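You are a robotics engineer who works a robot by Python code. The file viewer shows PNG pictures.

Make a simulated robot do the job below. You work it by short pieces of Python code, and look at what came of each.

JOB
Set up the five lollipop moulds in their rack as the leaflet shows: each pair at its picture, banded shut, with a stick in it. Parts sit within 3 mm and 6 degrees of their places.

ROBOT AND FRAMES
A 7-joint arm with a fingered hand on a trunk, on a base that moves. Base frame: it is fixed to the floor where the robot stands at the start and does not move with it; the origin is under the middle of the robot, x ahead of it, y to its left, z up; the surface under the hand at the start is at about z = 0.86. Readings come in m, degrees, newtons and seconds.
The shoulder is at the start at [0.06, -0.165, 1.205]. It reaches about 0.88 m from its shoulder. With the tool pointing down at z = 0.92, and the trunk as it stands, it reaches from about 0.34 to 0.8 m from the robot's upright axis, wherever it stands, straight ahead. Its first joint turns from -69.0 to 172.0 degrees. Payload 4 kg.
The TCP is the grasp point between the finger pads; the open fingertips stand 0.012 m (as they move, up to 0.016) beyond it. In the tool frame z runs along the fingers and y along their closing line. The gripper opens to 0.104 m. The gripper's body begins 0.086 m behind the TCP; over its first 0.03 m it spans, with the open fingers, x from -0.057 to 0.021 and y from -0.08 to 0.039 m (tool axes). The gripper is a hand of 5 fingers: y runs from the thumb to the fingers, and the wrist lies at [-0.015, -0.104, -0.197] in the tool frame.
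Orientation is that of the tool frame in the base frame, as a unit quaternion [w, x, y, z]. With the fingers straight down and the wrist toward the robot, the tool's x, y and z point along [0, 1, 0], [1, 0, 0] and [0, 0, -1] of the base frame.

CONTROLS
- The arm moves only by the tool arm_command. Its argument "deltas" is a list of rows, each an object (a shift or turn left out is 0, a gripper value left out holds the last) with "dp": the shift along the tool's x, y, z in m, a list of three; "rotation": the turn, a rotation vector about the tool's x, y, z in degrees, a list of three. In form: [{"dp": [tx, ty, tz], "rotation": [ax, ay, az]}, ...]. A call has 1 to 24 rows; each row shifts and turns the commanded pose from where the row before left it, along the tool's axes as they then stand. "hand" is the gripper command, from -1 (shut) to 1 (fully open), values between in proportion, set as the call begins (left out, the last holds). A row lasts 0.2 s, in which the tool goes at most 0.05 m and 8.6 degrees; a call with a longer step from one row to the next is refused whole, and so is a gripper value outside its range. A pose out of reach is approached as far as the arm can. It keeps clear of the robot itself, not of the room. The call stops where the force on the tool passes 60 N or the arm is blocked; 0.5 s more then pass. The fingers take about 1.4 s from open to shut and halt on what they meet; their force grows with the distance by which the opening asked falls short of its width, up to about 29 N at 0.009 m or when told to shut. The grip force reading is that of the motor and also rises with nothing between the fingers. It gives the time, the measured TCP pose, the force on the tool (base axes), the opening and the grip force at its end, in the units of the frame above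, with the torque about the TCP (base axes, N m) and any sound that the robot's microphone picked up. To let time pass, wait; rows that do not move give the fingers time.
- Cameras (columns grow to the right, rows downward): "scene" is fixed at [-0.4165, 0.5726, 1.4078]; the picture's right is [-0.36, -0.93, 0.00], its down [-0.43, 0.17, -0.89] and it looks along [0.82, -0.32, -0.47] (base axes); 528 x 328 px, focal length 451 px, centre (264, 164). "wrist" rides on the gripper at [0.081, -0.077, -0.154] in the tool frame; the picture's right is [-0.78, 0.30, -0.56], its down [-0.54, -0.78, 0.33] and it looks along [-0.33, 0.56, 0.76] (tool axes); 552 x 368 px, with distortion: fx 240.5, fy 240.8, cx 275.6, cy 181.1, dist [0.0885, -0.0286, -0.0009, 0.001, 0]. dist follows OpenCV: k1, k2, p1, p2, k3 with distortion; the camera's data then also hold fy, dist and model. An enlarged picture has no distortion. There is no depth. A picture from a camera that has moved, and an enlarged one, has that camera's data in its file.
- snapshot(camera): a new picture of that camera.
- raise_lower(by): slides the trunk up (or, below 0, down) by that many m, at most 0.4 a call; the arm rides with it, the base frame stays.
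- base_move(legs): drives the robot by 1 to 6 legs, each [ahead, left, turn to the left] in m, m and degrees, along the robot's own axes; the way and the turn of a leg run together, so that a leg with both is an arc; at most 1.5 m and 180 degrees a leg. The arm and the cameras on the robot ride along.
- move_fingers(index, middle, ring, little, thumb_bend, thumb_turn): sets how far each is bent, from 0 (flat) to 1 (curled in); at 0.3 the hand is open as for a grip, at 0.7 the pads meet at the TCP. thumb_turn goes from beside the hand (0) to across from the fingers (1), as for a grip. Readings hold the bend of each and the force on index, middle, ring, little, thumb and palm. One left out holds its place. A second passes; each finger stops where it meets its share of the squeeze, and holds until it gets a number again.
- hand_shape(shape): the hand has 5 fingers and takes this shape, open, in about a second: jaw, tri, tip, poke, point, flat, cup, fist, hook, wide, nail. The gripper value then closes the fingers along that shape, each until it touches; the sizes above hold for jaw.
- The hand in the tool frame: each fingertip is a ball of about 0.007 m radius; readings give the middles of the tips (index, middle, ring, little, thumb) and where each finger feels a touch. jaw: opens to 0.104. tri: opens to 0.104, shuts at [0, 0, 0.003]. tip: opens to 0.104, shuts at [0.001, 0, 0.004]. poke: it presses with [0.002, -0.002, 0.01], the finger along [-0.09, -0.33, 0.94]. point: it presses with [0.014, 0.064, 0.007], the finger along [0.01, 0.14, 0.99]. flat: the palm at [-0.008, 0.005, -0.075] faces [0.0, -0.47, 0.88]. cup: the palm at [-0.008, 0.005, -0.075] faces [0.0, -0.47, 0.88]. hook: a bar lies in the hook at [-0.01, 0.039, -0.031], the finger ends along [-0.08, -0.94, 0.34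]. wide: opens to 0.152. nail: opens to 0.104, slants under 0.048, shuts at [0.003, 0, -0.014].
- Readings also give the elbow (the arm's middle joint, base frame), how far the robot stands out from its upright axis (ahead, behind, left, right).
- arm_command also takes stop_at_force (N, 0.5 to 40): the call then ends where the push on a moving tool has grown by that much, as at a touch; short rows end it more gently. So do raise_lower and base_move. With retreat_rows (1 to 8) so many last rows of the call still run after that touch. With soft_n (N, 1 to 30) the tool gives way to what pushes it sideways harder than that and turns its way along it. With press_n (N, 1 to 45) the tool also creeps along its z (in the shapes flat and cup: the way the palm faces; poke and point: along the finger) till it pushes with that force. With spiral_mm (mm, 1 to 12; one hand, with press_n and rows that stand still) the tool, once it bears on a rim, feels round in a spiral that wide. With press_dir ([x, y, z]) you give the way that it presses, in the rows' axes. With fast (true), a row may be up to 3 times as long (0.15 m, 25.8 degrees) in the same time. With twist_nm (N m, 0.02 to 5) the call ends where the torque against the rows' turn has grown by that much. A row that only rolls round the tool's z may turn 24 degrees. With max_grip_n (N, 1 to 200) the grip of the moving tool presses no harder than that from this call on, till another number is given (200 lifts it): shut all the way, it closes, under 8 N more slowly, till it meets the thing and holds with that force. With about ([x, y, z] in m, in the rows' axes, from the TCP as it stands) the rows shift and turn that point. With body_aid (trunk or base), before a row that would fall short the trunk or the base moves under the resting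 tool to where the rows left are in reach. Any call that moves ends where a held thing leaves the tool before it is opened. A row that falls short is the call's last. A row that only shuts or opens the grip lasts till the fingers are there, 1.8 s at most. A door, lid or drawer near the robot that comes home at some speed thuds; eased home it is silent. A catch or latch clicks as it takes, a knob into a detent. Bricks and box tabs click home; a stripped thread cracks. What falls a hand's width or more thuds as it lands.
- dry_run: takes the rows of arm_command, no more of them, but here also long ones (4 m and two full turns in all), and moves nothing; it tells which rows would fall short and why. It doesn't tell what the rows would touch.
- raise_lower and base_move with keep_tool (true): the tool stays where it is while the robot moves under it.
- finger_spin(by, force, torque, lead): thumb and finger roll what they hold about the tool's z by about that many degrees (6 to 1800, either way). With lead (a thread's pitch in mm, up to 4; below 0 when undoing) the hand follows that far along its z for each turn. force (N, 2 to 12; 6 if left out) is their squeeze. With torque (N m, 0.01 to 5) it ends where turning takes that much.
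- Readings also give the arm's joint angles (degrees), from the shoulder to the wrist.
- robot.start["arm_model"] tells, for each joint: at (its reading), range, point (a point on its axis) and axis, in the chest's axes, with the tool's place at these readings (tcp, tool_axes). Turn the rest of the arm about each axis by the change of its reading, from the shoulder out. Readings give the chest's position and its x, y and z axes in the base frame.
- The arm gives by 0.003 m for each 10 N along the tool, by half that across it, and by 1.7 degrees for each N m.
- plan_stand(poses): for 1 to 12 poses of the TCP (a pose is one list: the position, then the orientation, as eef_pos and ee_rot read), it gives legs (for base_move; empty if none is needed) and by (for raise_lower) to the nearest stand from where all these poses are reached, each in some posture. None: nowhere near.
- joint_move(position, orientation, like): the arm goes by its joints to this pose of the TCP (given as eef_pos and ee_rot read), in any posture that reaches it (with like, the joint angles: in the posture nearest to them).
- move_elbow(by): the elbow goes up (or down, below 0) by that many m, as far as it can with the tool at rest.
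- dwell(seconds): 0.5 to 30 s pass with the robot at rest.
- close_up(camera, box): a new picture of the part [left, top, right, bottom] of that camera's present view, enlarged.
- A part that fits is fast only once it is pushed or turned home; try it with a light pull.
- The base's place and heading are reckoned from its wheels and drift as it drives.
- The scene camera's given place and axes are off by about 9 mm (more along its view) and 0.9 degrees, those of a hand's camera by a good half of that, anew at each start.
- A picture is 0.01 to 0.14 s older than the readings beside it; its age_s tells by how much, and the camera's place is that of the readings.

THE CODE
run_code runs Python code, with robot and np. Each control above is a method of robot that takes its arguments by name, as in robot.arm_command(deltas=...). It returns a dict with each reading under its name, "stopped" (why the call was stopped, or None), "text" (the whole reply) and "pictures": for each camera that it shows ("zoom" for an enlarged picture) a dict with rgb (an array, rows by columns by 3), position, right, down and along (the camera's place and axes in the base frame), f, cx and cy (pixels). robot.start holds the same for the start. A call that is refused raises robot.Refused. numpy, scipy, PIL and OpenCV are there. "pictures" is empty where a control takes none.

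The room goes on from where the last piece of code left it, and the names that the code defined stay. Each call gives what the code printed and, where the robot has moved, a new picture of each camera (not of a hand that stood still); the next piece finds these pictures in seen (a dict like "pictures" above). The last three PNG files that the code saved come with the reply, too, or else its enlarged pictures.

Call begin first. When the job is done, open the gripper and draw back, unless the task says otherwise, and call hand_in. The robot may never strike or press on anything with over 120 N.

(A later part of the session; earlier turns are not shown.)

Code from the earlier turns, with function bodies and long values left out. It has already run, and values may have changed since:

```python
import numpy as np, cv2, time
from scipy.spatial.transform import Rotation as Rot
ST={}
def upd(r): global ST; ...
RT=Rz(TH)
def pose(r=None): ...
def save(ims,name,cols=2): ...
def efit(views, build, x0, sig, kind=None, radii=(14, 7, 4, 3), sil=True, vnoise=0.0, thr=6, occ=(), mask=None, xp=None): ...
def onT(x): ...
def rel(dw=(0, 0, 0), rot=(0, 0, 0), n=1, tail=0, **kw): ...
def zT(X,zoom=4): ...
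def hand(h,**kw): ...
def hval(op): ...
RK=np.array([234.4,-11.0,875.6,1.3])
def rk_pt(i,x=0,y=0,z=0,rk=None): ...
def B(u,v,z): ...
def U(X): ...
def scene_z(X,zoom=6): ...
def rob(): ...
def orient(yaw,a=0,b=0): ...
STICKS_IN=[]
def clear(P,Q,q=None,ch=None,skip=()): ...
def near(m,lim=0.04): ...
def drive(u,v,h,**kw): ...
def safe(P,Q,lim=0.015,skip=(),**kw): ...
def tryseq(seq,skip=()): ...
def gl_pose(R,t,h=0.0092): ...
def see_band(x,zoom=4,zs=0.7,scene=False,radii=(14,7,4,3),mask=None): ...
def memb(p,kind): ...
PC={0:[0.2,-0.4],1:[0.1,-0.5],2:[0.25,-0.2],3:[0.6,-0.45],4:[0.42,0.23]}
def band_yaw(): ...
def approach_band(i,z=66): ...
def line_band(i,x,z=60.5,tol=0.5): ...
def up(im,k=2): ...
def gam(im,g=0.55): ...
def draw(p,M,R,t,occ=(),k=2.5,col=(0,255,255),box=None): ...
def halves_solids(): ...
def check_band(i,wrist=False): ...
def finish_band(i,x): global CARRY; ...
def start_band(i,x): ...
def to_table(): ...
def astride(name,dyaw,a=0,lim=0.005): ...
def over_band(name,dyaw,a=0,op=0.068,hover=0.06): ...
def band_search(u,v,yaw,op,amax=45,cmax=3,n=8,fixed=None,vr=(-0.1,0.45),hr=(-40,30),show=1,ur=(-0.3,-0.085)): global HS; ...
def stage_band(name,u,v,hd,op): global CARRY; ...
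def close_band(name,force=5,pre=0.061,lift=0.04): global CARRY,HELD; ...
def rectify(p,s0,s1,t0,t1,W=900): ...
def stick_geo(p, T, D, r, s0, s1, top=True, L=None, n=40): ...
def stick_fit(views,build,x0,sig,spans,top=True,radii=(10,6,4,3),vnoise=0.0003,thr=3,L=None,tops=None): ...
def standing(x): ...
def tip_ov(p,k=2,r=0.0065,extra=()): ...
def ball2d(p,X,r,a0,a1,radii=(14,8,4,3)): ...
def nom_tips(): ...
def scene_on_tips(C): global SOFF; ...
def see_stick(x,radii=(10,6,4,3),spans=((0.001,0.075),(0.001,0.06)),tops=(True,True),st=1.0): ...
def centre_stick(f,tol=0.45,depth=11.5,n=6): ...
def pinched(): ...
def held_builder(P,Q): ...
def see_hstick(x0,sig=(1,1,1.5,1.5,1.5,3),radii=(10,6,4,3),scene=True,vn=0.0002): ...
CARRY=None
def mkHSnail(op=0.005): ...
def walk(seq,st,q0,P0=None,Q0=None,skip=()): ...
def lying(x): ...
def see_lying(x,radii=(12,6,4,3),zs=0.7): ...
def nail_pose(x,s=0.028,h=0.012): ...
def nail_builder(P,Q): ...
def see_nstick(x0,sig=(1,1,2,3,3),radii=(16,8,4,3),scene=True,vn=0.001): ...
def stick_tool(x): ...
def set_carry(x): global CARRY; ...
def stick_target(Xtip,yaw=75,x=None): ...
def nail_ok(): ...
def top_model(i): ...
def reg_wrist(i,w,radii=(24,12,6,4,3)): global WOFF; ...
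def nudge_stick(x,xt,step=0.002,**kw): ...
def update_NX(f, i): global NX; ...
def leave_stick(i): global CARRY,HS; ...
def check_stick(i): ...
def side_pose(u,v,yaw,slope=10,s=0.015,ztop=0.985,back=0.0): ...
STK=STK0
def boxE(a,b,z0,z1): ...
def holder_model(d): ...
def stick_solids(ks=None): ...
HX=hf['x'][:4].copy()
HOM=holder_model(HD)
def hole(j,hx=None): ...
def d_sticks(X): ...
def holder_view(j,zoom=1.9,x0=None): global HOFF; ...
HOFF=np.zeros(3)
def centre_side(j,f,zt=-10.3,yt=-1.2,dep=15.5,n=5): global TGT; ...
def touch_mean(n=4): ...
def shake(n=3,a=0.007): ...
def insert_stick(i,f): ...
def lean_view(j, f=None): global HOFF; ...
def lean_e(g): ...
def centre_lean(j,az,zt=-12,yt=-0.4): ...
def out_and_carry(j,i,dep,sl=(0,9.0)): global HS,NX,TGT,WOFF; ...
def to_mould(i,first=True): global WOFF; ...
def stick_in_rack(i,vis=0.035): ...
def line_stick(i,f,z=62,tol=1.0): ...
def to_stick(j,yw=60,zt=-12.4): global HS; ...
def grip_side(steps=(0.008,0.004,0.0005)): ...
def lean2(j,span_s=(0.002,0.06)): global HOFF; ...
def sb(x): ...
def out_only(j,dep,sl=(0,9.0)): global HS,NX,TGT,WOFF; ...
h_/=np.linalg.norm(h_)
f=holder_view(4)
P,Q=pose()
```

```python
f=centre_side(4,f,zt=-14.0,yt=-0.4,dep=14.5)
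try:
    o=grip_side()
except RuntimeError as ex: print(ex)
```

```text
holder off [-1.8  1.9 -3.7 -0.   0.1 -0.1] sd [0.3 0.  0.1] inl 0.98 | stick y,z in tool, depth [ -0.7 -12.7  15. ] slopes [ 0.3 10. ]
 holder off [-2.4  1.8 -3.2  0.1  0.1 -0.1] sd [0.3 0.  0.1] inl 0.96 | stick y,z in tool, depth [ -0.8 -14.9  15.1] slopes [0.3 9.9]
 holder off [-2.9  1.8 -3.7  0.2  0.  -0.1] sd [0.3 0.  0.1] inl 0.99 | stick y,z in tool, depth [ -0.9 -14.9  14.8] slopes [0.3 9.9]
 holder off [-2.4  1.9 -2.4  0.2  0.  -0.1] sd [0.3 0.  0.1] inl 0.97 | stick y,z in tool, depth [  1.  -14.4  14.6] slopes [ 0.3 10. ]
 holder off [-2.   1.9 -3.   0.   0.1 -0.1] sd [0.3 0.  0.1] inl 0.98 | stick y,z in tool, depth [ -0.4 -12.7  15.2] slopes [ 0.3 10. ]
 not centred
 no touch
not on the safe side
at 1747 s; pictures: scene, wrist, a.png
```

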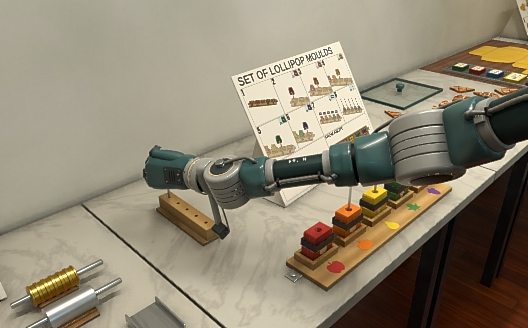

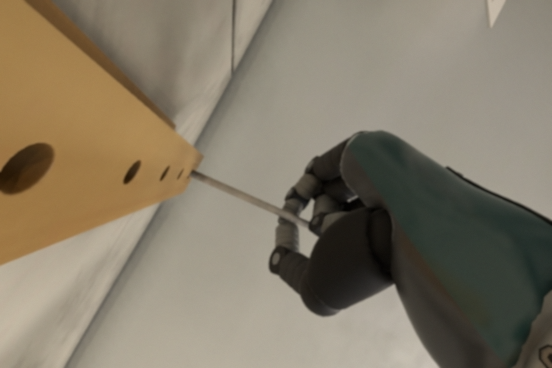

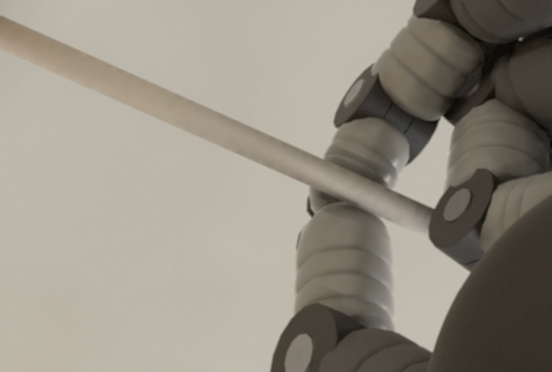

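```python
hand(hval(0.016),max_grip_n=5);upd(robot.dwell(seconds=0.8))
P0,Q0=pose();im0=gam(zT(P0+Q0@[0.015,0,-0.012],4)['rgb'],0.7)
h_=Q0[:,2]*[1,1,0];h_/=np.linalg.norm(h_)
rel(-h_*0.006,n=3,stop_at_force=2.5);P0,Q0=pose()
rel([0,0,0.07],n=8,stop_at_force=2.5)
h,H0,Rw,w2,s=lean2(4)
fs=[stick_fit([w2,s],sb,[a,t_,0,0,0],[25,1.0,0.3,0.3,0.7],[(0.002,0.083),(0.01,0.083)],radii=(8,6,4,3),vnoise=0.0002,thr=2) for a in range(-180,180,30) for t_ in (4.5,1.5)]
fs.sort(key=lambda g:-g['inl'])
for g in fs[:5]:
    Tt=Q0.T@(g['T']-P0);Dt=Q0.T@g['D'];s_=(0.003-Tt[0])/Dt[0];p=(Tt+s_*Dt)*1000
    print(g['x'].round(1),round(g['inl'],2),p.round(1),round(s_*1000,1),np.degrees(np.arctan(Dt[1:]/Dt[0])).round(1))
save(fs[0]['ims']+[im0],'a.png')
```

```text
holder [-2.14  4.72 -1.63 -0.17  0.17  0.48] 0.86
[138.9   5.4  -0.2   0.2   0.1] 0.92 [  3.    2.6 -17.3] 15.0 [-1.1 15.3]
[138.7   5.3  -0.2   0.2   0.1] 0.91 [  3.    2.7 -17.2] 15.0 [-1.1 15.2]
[67.4  3.6  0.   0.2  0.2] 0.62 [ 3.   6.4 -9.9] 16.6 [-3.7 10.5]
[42.   4.9 -0.1  0.1  0.2] 0.57 [ 3.   7.9 -7. ] 17.0 [-4.8  8.5]
[96.3  1.5 -0.2  0.4  0.1] 0.55 [  3.    3.2 -10.8] 16.5 [-1.3 10.9]
at 1754 s; pictures: scene, wrist, a.png
```

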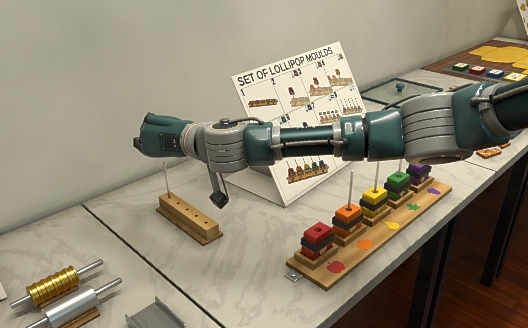

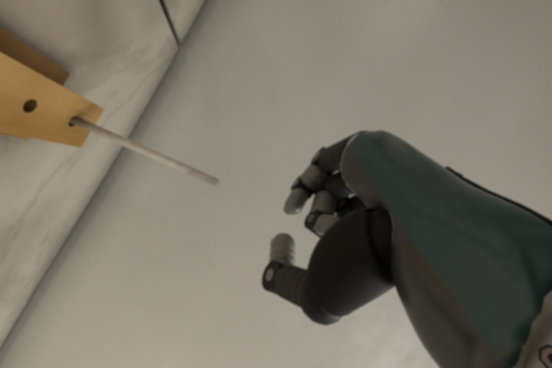

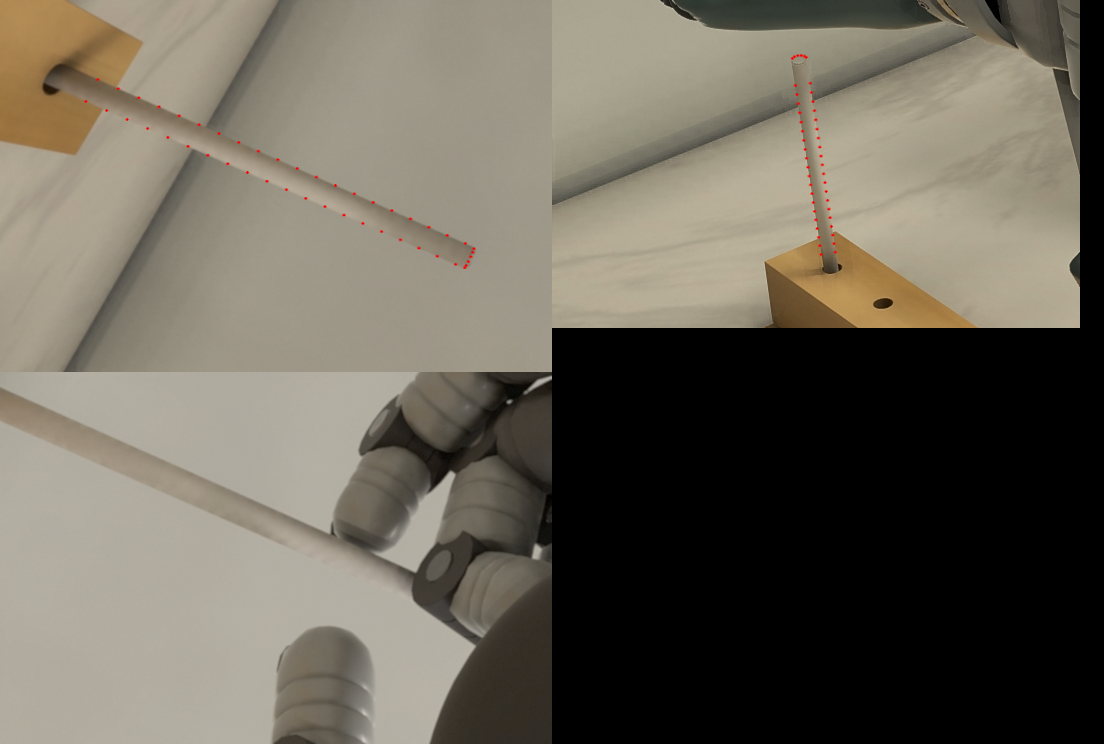

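```python
Pg=P0+Q0@np.array([0,2.6+0.5,-17.3+12.6])/1000
P,Q=pose();rel((Pg-P)*[1,1,0],n=3);P,Q=pose();r=rel(Pg-P,n=14,stop_at_force=2.5,tail=1);print(((pose()[0]-Pg)*1000).round(1),r['stopped'])
def lean_fixed(j,az,tl):
    global H0,Rw
    t=STK[j];w=zT(B(t[0]-0.01,t[1],0.93),1.9);R,c=onT(HX);G=B(*t)+[0,0,-0.04]
    def b(x):
        dR=Rot.from_rotvec(RT@np.radians(x[3:6])).as_matrix();return HOM,dR@R,G+dR@(c-G)+RT@x[:3]/1000
    h=efit([w],b,np.r_[HOFF,0,0,0],[3,3,3,0.15,0.15,0.15],None,radii=(10,6,4,3,2),sil=False,thr=3,xp=np.r_[HOFF,0,0,0]);print('holder',h['x'].round(2),round(h['inl'],2))
    H0=h['R']@(R.T@(hole(j)-c))+h['t'];Rw=h['R'];w2=zT(H0+[0,0,0.045],3)
    g=stick_fit([w2],sb,[az,tl,0,0,0],[4,0.2,0.4,0.4,0.7],[(0.002,0.083)],radii=(10,6,4,3),vnoise=0.0003,thr=2);print(g['x'].round(1),round(g['inl'],2),g['dv'].round(1));lean_e(g);return g
g=lean_fixed(4,139,5.3);P,Q=pose();save(g['ims']+[gam(zT(P+Q@[0.015,0,-0.012],4)['rgb'],0.7)],'a.png')
```

```text
[ 0.2  0.6 -0.4] None
holder [-2.9   3.96 -2.33 -0.05  0.07  0.35] 0.95
[137.    5.4  -0.    0.2   0.4] 0.95 [[ 0.  -0.1 -0.1]]
 leaning stick y,z,depth [ -1.9 -12.8  15. ] slopes [-1.  15.3]
at 1758 s; pictures: scene, wrist, a.png
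```

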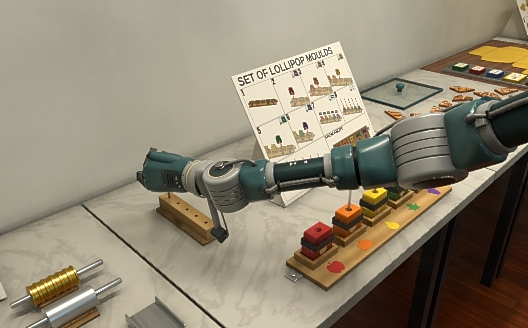

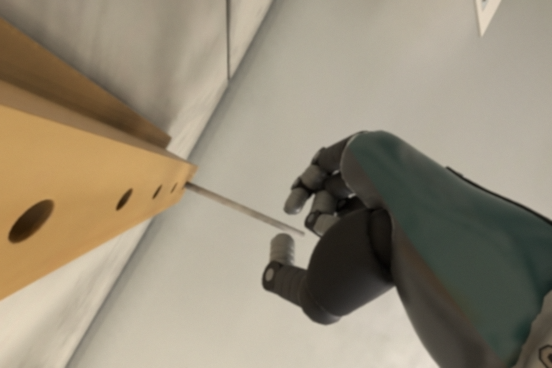

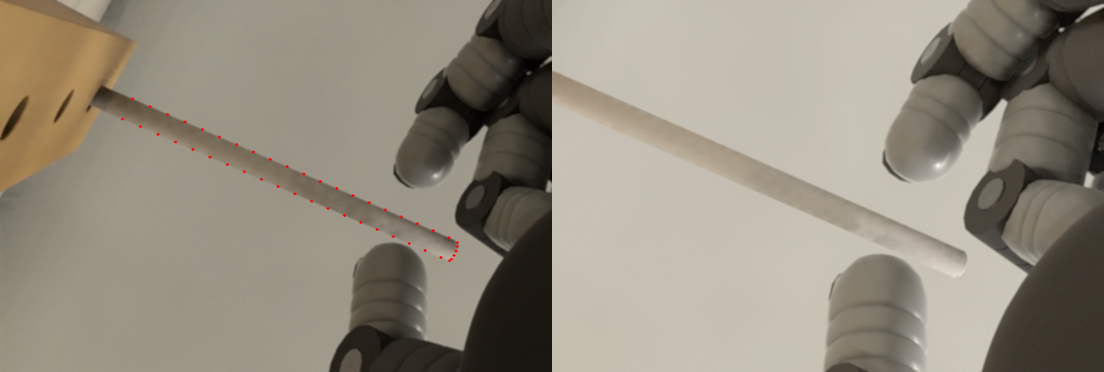

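```python
P,Q=pose();rel(Q@[0,-0.0012,0],n=2,tail=1)
g=lean_fixed(4,138,5.3);e,Dt=lean_e(g)
if abs(e[0]+0.5)<1.3 and -14.2<e[1]<-11.8:
    try: o=grip_side()
    except RuntimeError as ex: print(ex)
```

```text
holder [-3.54  3.21 -3.08 -0.01  0.08  0.4 ] 0.96
[136.5   5.3  -0.    0.1   0.4] 0.97 [[ 0.  -0.1 -0.1]]
 leaning stick y,z,depth [  0.  -13.6  14.6] slopes [-1.  15.3]
 leaning stick y,z,depth [  0.  -13.6  14.6] slopes [-1.  15.3]
 touch [[1.7, 1.1, -7.5], [1.8, -2.9, -8.9]] tips [[4.8, 6.0, -13.2], [1.7, -8.6, -14.6]] ff [4.8, 0.0, 0.0, 0.1, 5.3, 0.1]
not on the safe side
at 1766 s; pictures: scene, wrist, a.png
```

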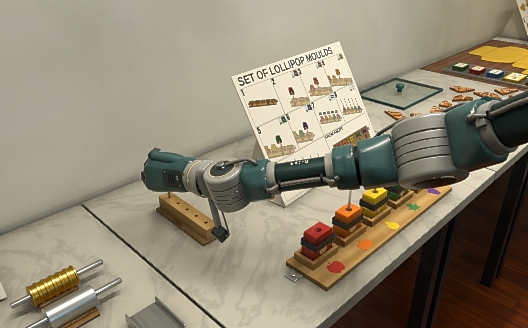

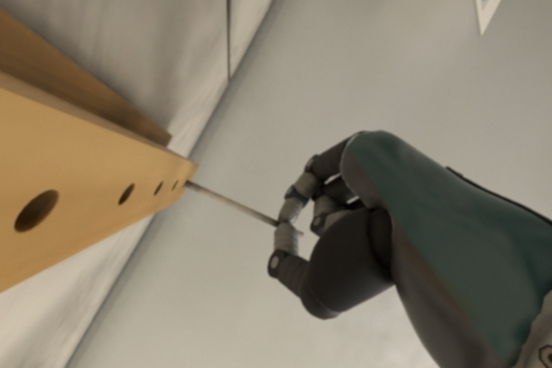

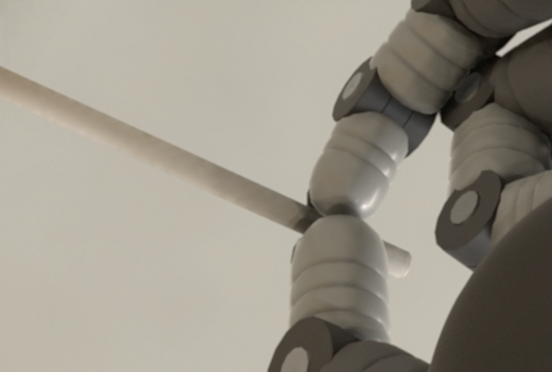

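```python
def tm2(n=10):
    o=[];tp=[]
    for k in range(n):
        upd(robot.dwell(seconds=0.5));t=ST.get('touch');tp.append(np.array(ST['fingertips'])[[0,4]])
        if t and t[0] is not None and t[4] is not None: o.append([t[0],t[4]])
    o=np.array(o)*1000;tp=np.array(tp)*1000;print(' touch',o.mean(0).round(1).tolist(),'sd',o.std(0).round(1).tolist(),'tips',tp.mean(0).round(1).tolist(),tp.std(0).round(2).tolist(),ST['finger forces'],ST['opening'],ST['bend']);return o.mean(0)
o=tm2(14)
P,Q=pose();save([gam(zT(P+Q@[0.005,0,-0.010],6)['rgb'],0.55)],'a.png')
```

```text
touch [[1.3, 1.1, -8.0], [1.5, -3.0, -9.1]] sd [[0.6, 0.5, 0.4], [0.6, 0.4, 0.3]] tips [[4.8, 6.0, -13.2], [2.3, -8.2, -14.8]] [[0.0, 0.0, 0.0], [0.43, 0.29, 0.14]] [5.0, 0.1, 0.1, 0.1, 5.5, 0.0] 0.0 [0.75, 1.0, 1.0, 1.0, 0.5, 1.0]
at 1773 s; pictures: scene, wrist, a.png
```

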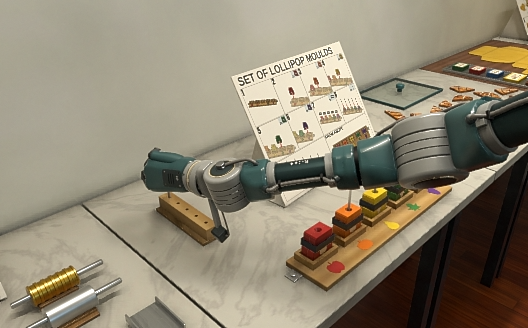

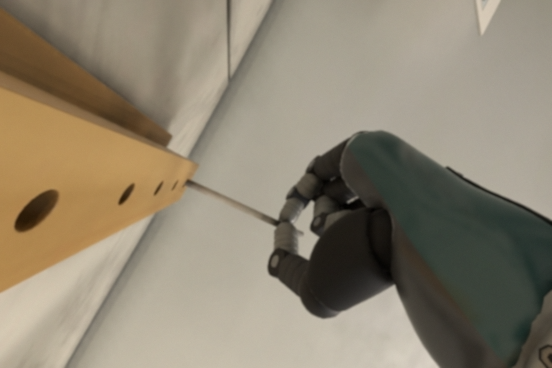

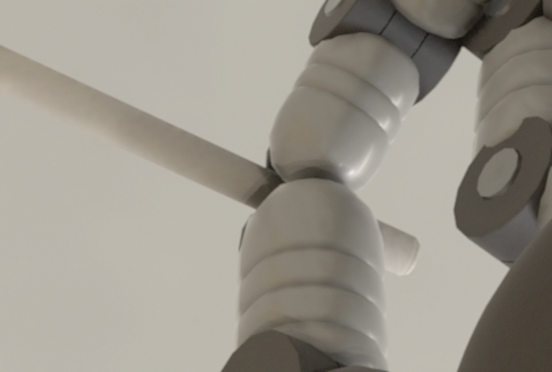

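```python
rel([0,0,0.011],n=4,tail=1,stop_at_force=2.5);o=tm2(6)
hand(-1,max_grip_n=7);o=tm2(8)
hand(-1,max_grip_n=5);o=tm2(10)
P,Q=pose();save([gam(zT(P+Q@[0.005,0,-0.010],6)['rgb'],0.55)],'a.png')
```

```text
touch [[0.9, 0.8, -8.2], [1.9, -2.6, -8.6]] sd [[0.4, 0.2, 0.1], [0.8, 0.3, 0.4]] tips [[4.8, 6.0, -13.2], [2.5, -8.0, -15.0]] [[0.0, 0.0, 0.0], [0.15, 0.07, 0.15]] [5.3, 0.1, 0.0, 0.1, 5.8, 0.0] 0.0 [0.75, 1.0, 1.0, 1.0, 0.5, 1.0]
 touch [[1.0, 1.0, -8.2], [2.4, -3.1, -9.1]] sd [[0.5, 0.3, 0.4], [0.4, 0.5, 0.3]] tips [[4.8, 6.0, -13.2], [2.2, -8.2, -15.3]] [[0.0, 0.0, 0.0], [0.0, 0.0, 0.0]] [6.5, 0.0, 0.0, 0.0, 6.8, 0.0] 0.0 [0.75, 1.0, 1.0, 1.0, 0.5, 1.0]
 touch [[1.0, 1.1, -8.1], [1.1, -3.1, -9.0]] sd [[0.3, 0.3, 0.5], [0.4, 0.3, 0.3]] tips [[4.8, 6.0, -13.2], [2.2, -8.2, -15.3]] [[0.0, 0.0, 0.0], [0.0, 0.0, 0.0]] [5.3, 0.0, 0.1, 0.0, 6.1, 0.0] 0.0 [0.75, 1.0, 1.0, 1.0, 0.5, 1.0]
at 1787 s; pictures: scene, wrist, a.png
```

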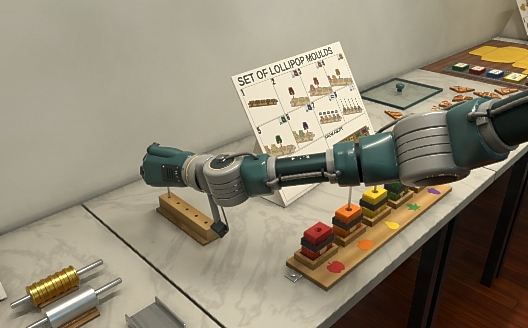

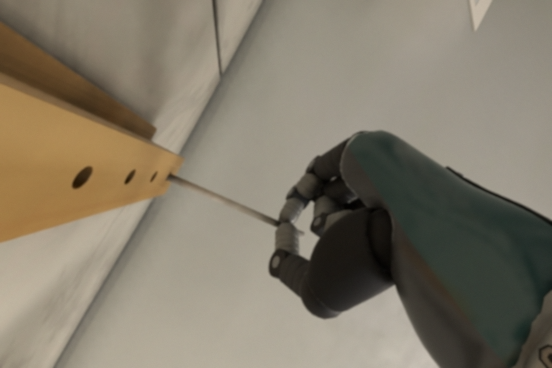

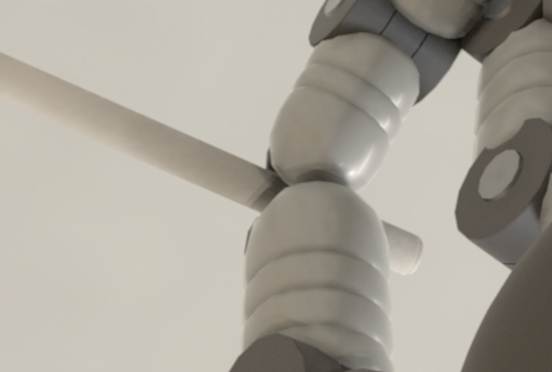

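```python
HS=mkHSnail(0.002);rel([0,0,0.008],n=4,tail=1,stop_at_force=2.5)
P,Q=pose();a_=zT(P+Q@[0.025,0,-0.008],4)['rgb'];upd(robot.dwell(seconds=15));o=tm2(8);b_=zT(P+Q@[0.025,0,-0.008],4)['rgb']
save([a_,b_,np.clip(np.abs(a_.astype(int)-b_)*4,0,255).astype(np.uint8)],'a.png')
```

```text
touch [[1.2, 0.9, -7.8], [1.0, -3.2, -8.9]] sd [[0.5, 0.2, 0.3], [0.3, 0.2, 0.3]] tips [[4.8, 6.0, -13.2], [2.2, -8.2, -15.3]] [[0.0, 0.0, 0.0], [0.0, 0.0, 0.0]] [5.3, 0.0, 0.0, 0.0, 6.2, 0.1] 0.0 [0.75, 1.0, 1.0, 1.0, 0.5, 1.0]
at 1807 s; pictures: scene, wrist, a.png
```

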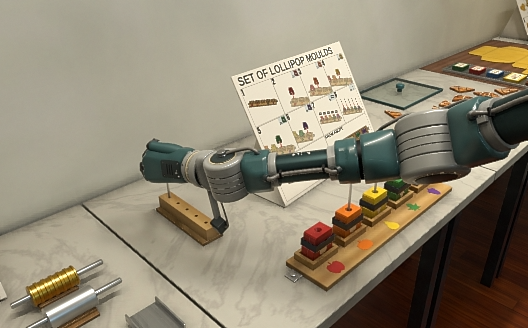

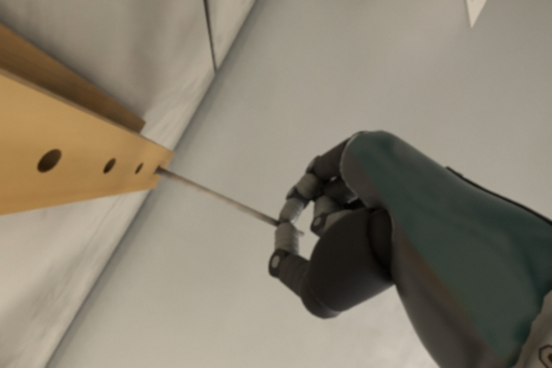

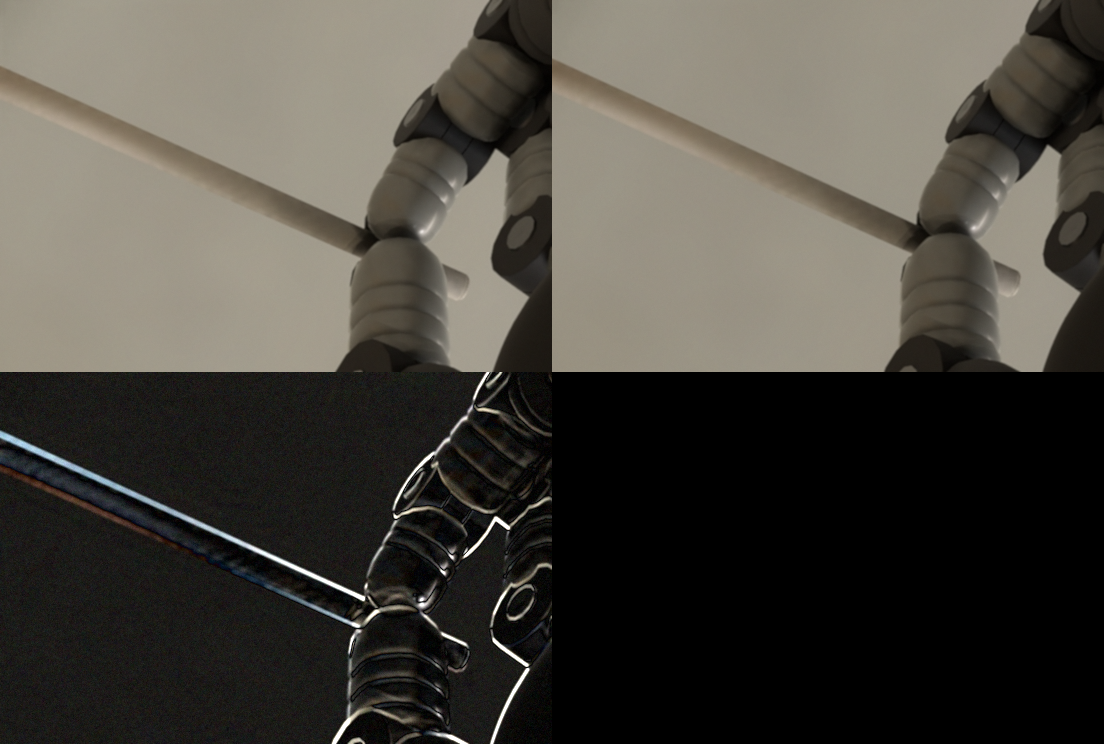

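```python
rel([0,0,0.006],n=3,stop_at_force=2.5);rel([0,0,0.012],n=4,tail=1);nail_ok();o=tm2(3)
STK.pop(4);TGT=None
gs=[see_nstick(np.array([0,-9.5,15,-1+a,11]),sig=(0.3,0.3,1,2,0.5),scene=False,radii=(10,6,4,3),vn=0.0001) for a in(0,2,-2)];g=max(gs,key=lambda g:g['inl']);NX=g['x'].copy();set_carry(NX);save(g['ims'],'b.png')
P,Q=pose();safe(P-RT@[0.02,0,0]+[0,0,0.03],Q,step=0.01,lim=0.004);nail_ok()
i=0;c=U(rk_pt(i));seq=[stick_target(B(0.42,0.26,0.985),62),stick_target(B(0.34,0.22,0.995),70),stick_target(B(0.26,0.18,0.985),78),stick_target(rk_pt(i,0,0,88),80),stick_target(rk_pt(i,0,0,68),80),stick_target(rk_pt(i,0,0,26),80)]
tryseq(seq)
```

```text
touch [[1.1, 0.9, -9.3], [1.1, -3.6, -8.7]] sd [[0.2, 0.3, 0.1], [0.2, 0.3, 0.3]] tips [[4.8, 6.0, -13.2], [2.2, -8.2, -15.3]] [[0.0, 0.0, 0.0], [0.0, 0.0, 0.0]] [5.3, 0.0, 0.1, 0.0, 6.1, 0.1] 0.0 [0.75, 1.0, 1.0, 1.0, 0.5, 1.0]
 nail stick [-0.1 -9.5 15.2 -2.2 11.1] inl 0.88 tip in tool [98.4 -3.7  9.2] [[-0.0, 0.0, -0.0]]
 nail stick [-0.6 -9.2 14.6  1.5 10.9] inl 0.34 tip in tool [99.1  1.9  9.4] [[-0.0, 0.1, 0.0]]
 nail stick [-0.1 -9.4 15.2 -2.2 11. ] inl 0.87 tip in tool [98.4 -3.7  9.1] [[-0.0, 0.0, -0.0]]
[0.429 0.255 1.083] True [ 46.  27. -66.  99. -24. -53.  -4.] {}
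[0.349 0.217 1.093] True [ 40.  44. -66. 119. -23. -50.  -4.] {}
[0.27  0.178 1.083] True [ 30.  60. -64. 131. -32. -40.   6.] {}
[0.24  0.167 1.062] True [ 22.  64. -63. 132. -43. -36.  13.] {'mould0': 0.027}
[0.24  0.167 1.042] True [ 19.  63. -62. 129. -48. -35.  16.] {'mould0': 0.007}
[0.24  0.167 1.   ] True [ 15.  59. -62. 123. -59. -33.  23.] {'rack': 0.009, 'mould0': -0.003}
at 1812 s; pictures: scene, wrist, b.png
```

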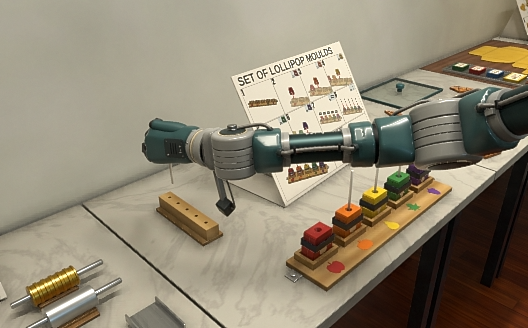

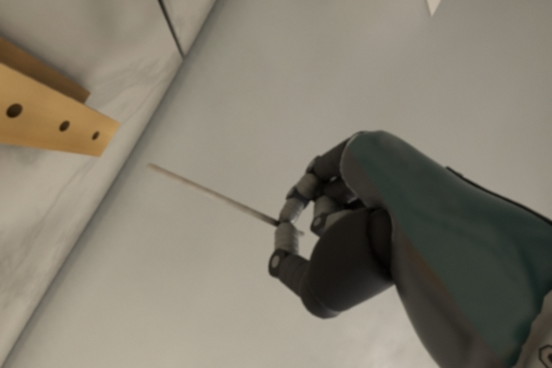

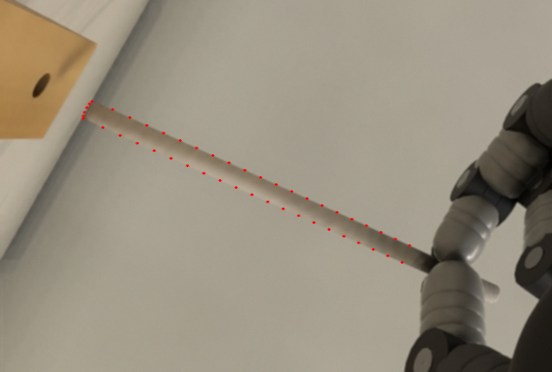

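```python
for k_,w_ in enumerate(seq[:5]): safe(*w_,step=0.012,astep=3,lim=0.006,skip=('~mould0',) if k_==4 else ());nail_ok()
WOFF=np.array([-4,0,-2.]);f=stick_in_rack(0);save(f['ims'],'a.png');print(ST['joint angles'])
```

```text
mould seen at [-5.8  2.6 -1.8] inl 0.85
 tip by hand [ 1.5 -1.1 68.5  0.2 -0. ] by both [10.6  0.4 68.7 -5.3 -0.9] inl 0.98 16
[19.4, 62.0, -62.7, 129.1, -47.6, -35.9, 15.1]
at 1822 s; pictures: scene, wrist, a.png
```

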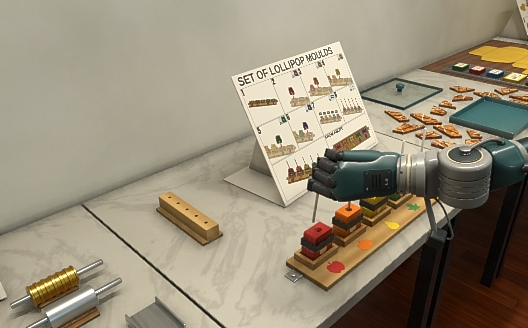

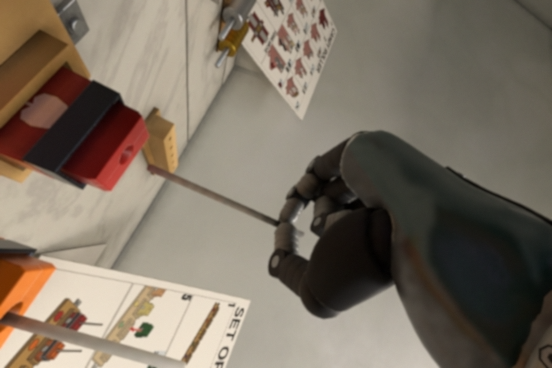

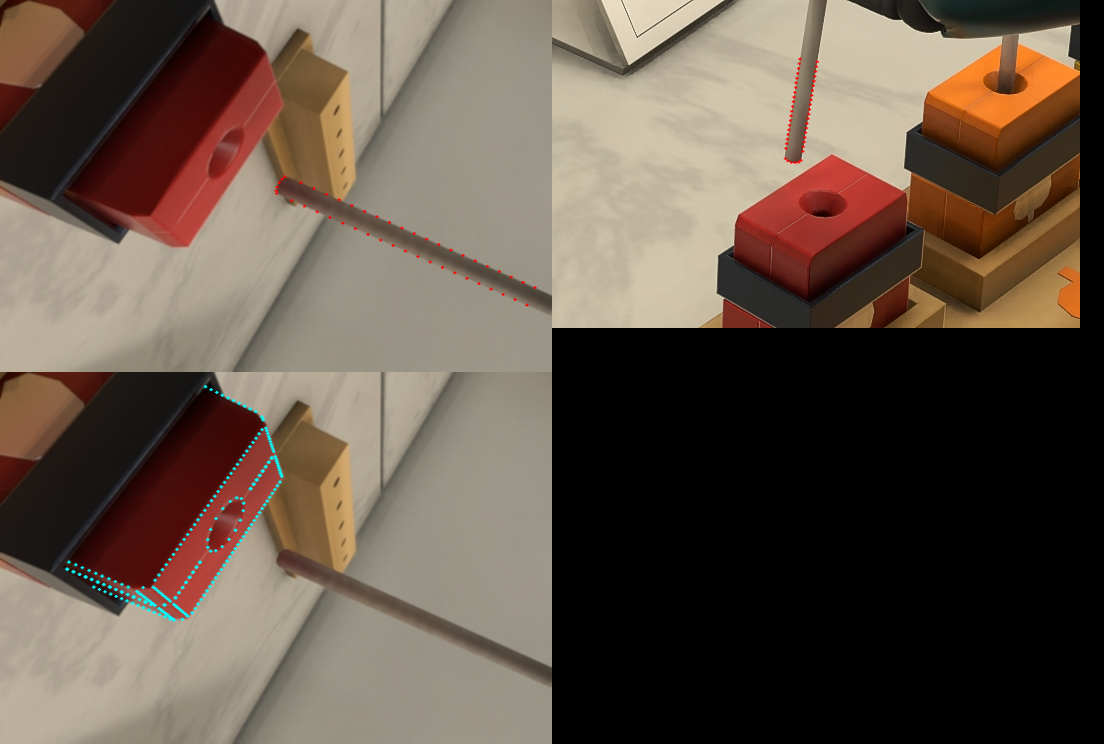

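```python
f=line_stick(0,f);print(f['x'].round(1),PC[0]);P,Q=pose()
tryseq([(P+[0,0,-0.04],Q)],skip=('~mould0','~rack'))
```

```text
mould seen at [-6.5  0.7 -2.1] inl 0.86
 tip by hand [ 2.1 -0.5 62.6 -0.3 -0.3] by both [ 1.2 -0.7 63.1 -0.3 -0.3] inl 0.99 1
 mould seen at [-8.1  0.4 -1.1] inl 0.82
 tip by hand [ 3.  -0.3 61.4 -0.2  0.3] by both [ 1.3 -0.7 62.  -0.2  0.3] inl 0.97 1
 mould seen at [-7.8  1.1 -1.1] inl 0.79
 tip by hand [ 2.4  0.4 60.5  0.1 -0.1] by both [ 0.4  0.  61.2  0.1 -0.1] inl 0.97 1
[ 0.4  0.  61.2  0.1 -0.1] [0.2, -0.4]
[0.239 0.17  0.992] True [ 19.  59. -65. 124. -44. -34.  14.] {'table': 0.029}
at 1825 s; pictures: scene, wrist, a.png
```

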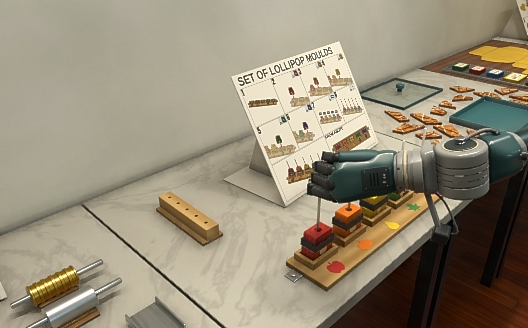

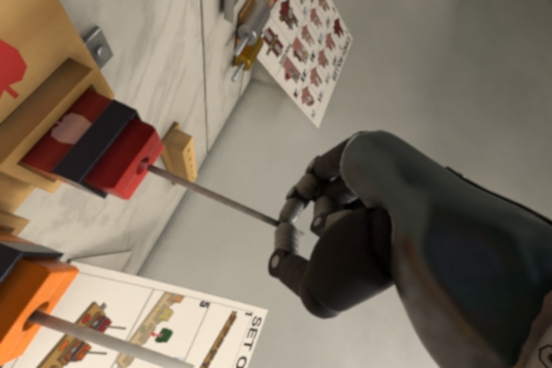

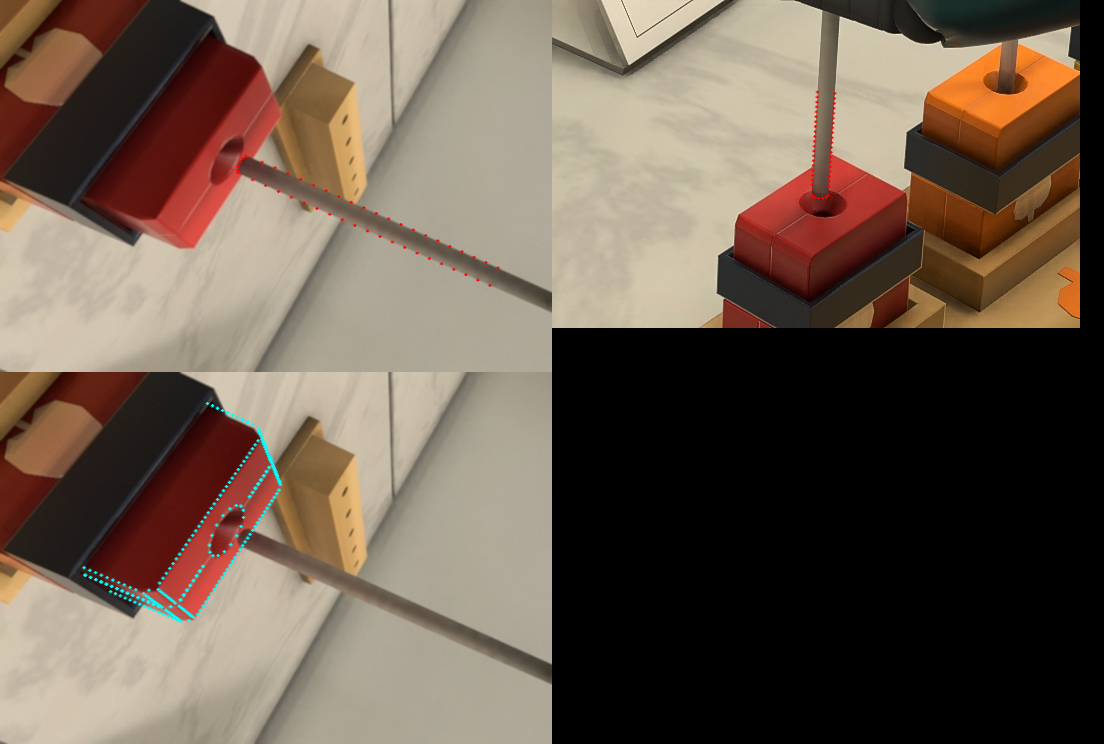

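```python
def leave_stick(i):
    global CARRY,HS
    hand(hval(0.012));hand(hval(0.022));CARRY=None;HS=mkHSnail(0.022);P,Q=pose();d=-Q[:,2]*[1,1,0];d/=np.linalg.norm(d)
    rel(d*0.035,n=6);rel(d*0.008+[0,0,0.035],n=4)
    if i not in STICKS_IN: STICKS_IN.append(i)
g=insert_stick(0,f);print(STICKS_IN,ST['joint angles'])
```

```text
tip z 37.9
STOPPED stopped in row 14: the force on the tool changed by as much as was asked; the commanded pose now lies on the row's line, as far along as the tool got
 tip z 27.0 [-0.25 -0.11  0.17]
 mould seen at [-7.6 -0.7 -1.2] inl 0.86
 stick 0 [  0.1  -1.  139.2   0.1   0. ] inl 0.89
[4, 3, 2, 1, 0] [16.1, 63.7, -64.5, 136.2, -41.2, -41.0, 8.1]
at 1837 s; pictures: scene, wrist, a.png
```

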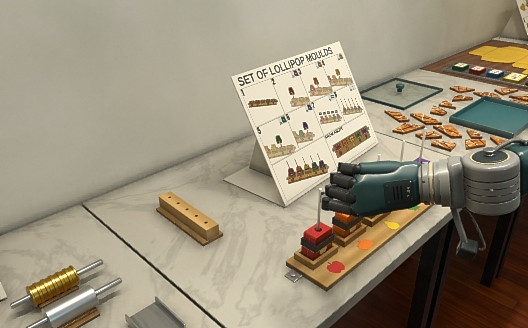

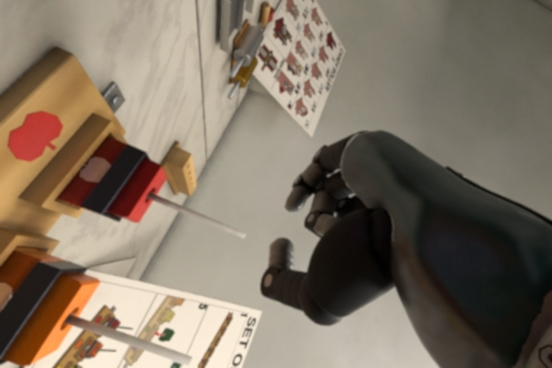

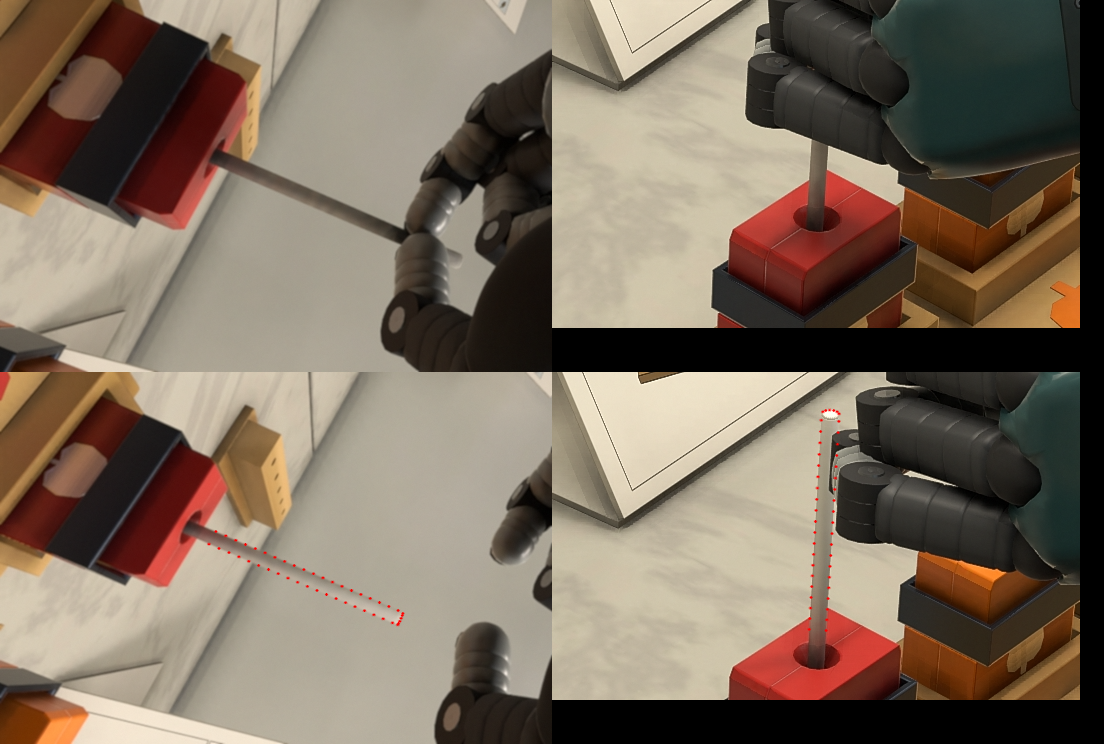

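```python
print(ST['trunk travel left (down, up)'],rob(),ST['stands out'],U(np.array([0,0,0.])),U(np.array([-0.4165,0.5726,1.4])))
up_=min(0.10,ST['trunk travel left (down, up)'][1]-0.005)
if up_>0.01: r=upd(robot.raise_lower(by=up_));print(r['stopped'])
P,Q=pose();print(U(P),near(clear(P,Q,ST['joint angles']),0.1))
```

```text
[-0.819, 0.091] [-0.2462  0.2833  0.0404] [0.442, 0.24, 0.24, 0.534] [-0.0142 -0.0111  0.    ] [-0.1767  0.6781  1.4   ]
None
[0.196  0.1769 1.1174] {'stick0': 0.099}
at 1838 s; pictures: scene, wrist
```

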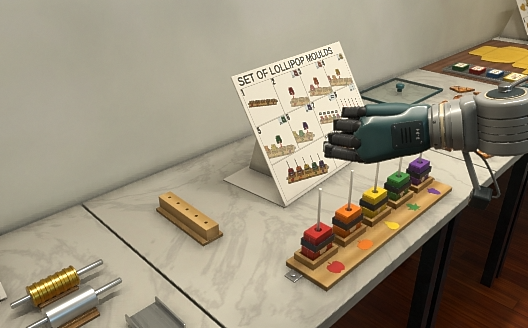

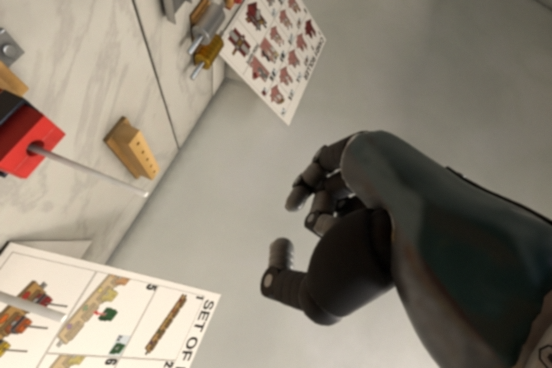

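```python
drive(-0.366,0.283,0)
ims=[scene_z(rk_pt(2,0,0,60),2.3)['rgb'],scene_z(B(0.42,-0.12,1.0),2.2)['rgb']]
save(ims,'a.png')
for i in range(5):
    try: check_band(i)
    except Exception as ex: print(i,ex)
```

```text
base at [-0.368  0.281  0.04 ]
 band 0 [-0.42 -1.31 29.4  90.64  1.47 -0.85] inl 0.77
 band 1 [-0.24 -0.81 29.5  91.26  1.79 -0.79] inl 0.80
 band 2 [-0.01 -0.76 30.49 89.94  1.16  1.02] inl 0.85
 band 3 [ 0.15 -0.87 30.13 90.3   0.79 -0.36] inl 0.63
 band 4 [ 0.95  0.55 29.09 91.65 -0.16 -2.65] inl 0.32
at 1839 s; pictures: scene, wrist, a.png
```

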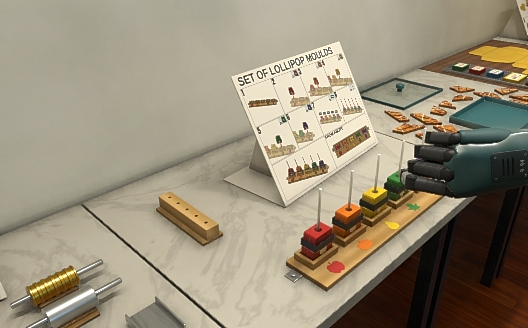

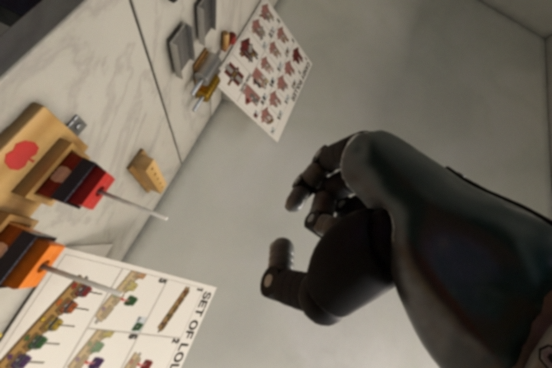

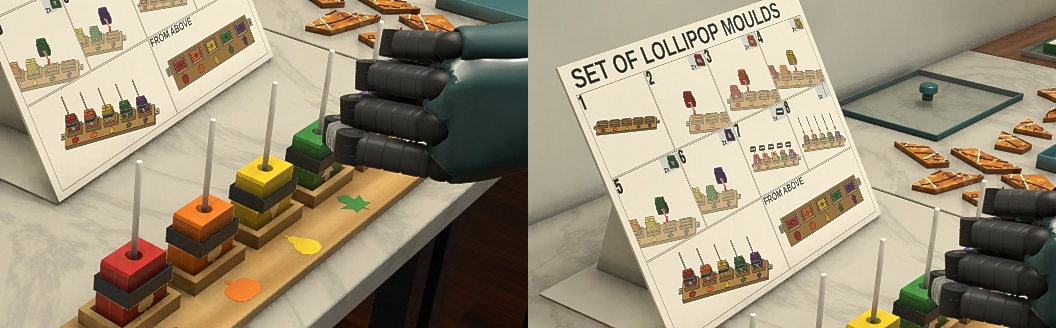

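```python
P,Q=pose();tgt=(B(0.14,0.10,1.26),orient(75,-55));tryseq([tgt])
safe(*tgt,step=0.025,astep=4);upd(robot.hand_shape(shape='jaw'));hand(1)
for i in range(5): check_band(i)
def check_stick_s(i):
    R0=onT(RK)[0];c=rk_pt(i);s=scene_z(rk_pt(i,0,0,98),6)
    def b(x):
        d=R0@np.array([-np.radians(x[3]),-np.radians(x[4]),-1.0]);d/=np.linalg.norm(d);X=c+R0@np.array([x[0],x[1],57.5])/1000;return X-d*(x[2]-57.5)/1000,d,0.00245,None
    f=stick_fit([s],b,[PC[i][0],PC[i][1],139.5,0,0],[0.5,0.5,2,1,1],[(0.002,0.075)],radii=(6,4,3),vnoise=0.0002);print(' stick',i,f['x'].round(1),'inl %.2f'%f['inl']);return f
for i in range(5): check_stick_s(i)
save([scene_z(rk_pt(0,0,-45,68),4.2)['rgb'],scene_z(rk_pt(3,0,0,68),3.8)['rgb'],scene_z(rk_pt(2,0,0,60),2.1)['rgb']],'a.png')
```

```text
[0.14 0.1  1.26] True [ 58.  78. -62. 135.  44. -40. -21.] {}
at [0.1444 0.1002 1.2592] err mm [ 4.4  0.2 -0.8] deg 0.31 F [0.0, 0.1, -0.4] q [56.2, 77.8, -59.4, 135.7, 43.2, -40.8, -21.1]
 band 0 [-0.54 -1.2  29.44 90.74  1.82 -0.91] inl 0.79
 band 1 [-0.24 -0.79 29.46 91.26  1.88 -0.87] inl 0.85
 band 2 [ 0.01 -0.76 30.47 89.99  1.    0.99] inl 0.86
 band 3 [ 0.09 -0.87 30.18 90.27  0.96 -0.27] inl 0.79
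 band 4 [-0.16 -0.31 30.03 90.5  -0.12  0.16] inl 0.95
 stick 0 [ -0.1  -0.6 139.7   0.1   0.1] inl 0.99
 stick 1 [ -0.2  -0.7 139.6  -0.    0. ] inl 1.00
 stick 2 [  0.6  -0.  139.8   0.1   0. ] inl 1.00
 stick 3 [  0.6  -0.5 139.7  -0.   -0. ] inl 0.97
 stick 4 [  0.5   0.3 140.4   0.1  -0. ] inl 0.98
at 1853 s; pictures: scene, wrist, a.png
```

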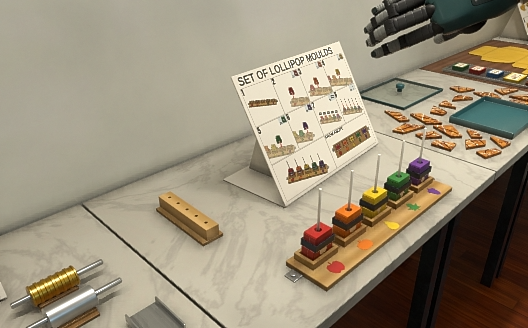

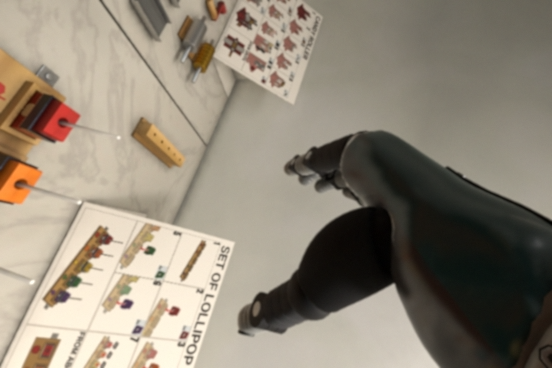

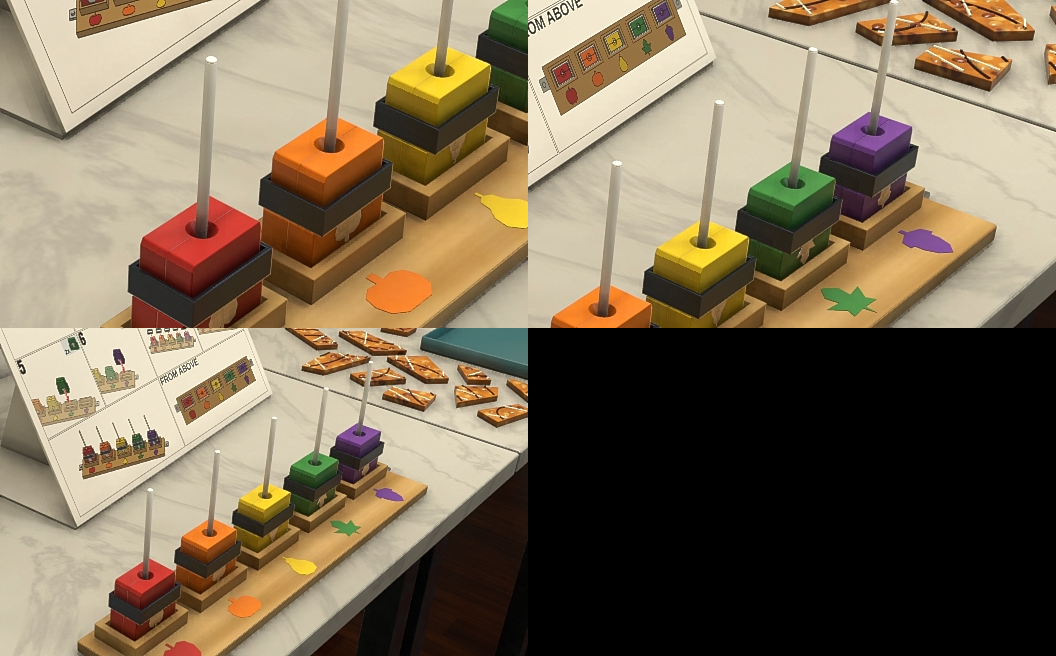

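```python
upd(robot.dwell(seconds=5))
a_=robot.start['pictures']['scene']['rgb'];b_=robot.snapshot(camera='scene')['pictures']['scene']['rgb']
save([a_,b_,np.clip(np.abs(a_.astype(int)-b_)*3,0,255).astype(np.uint8)],'a.png');print(ST['opening'],ST['ft_force'],U(pose()[0]))
```

```text
0.0966 [-0.7, 1.2, 0.4] [0.1457 0.1001 1.2576]
at 1861 s; pictures: scene, wrist, a.png
```

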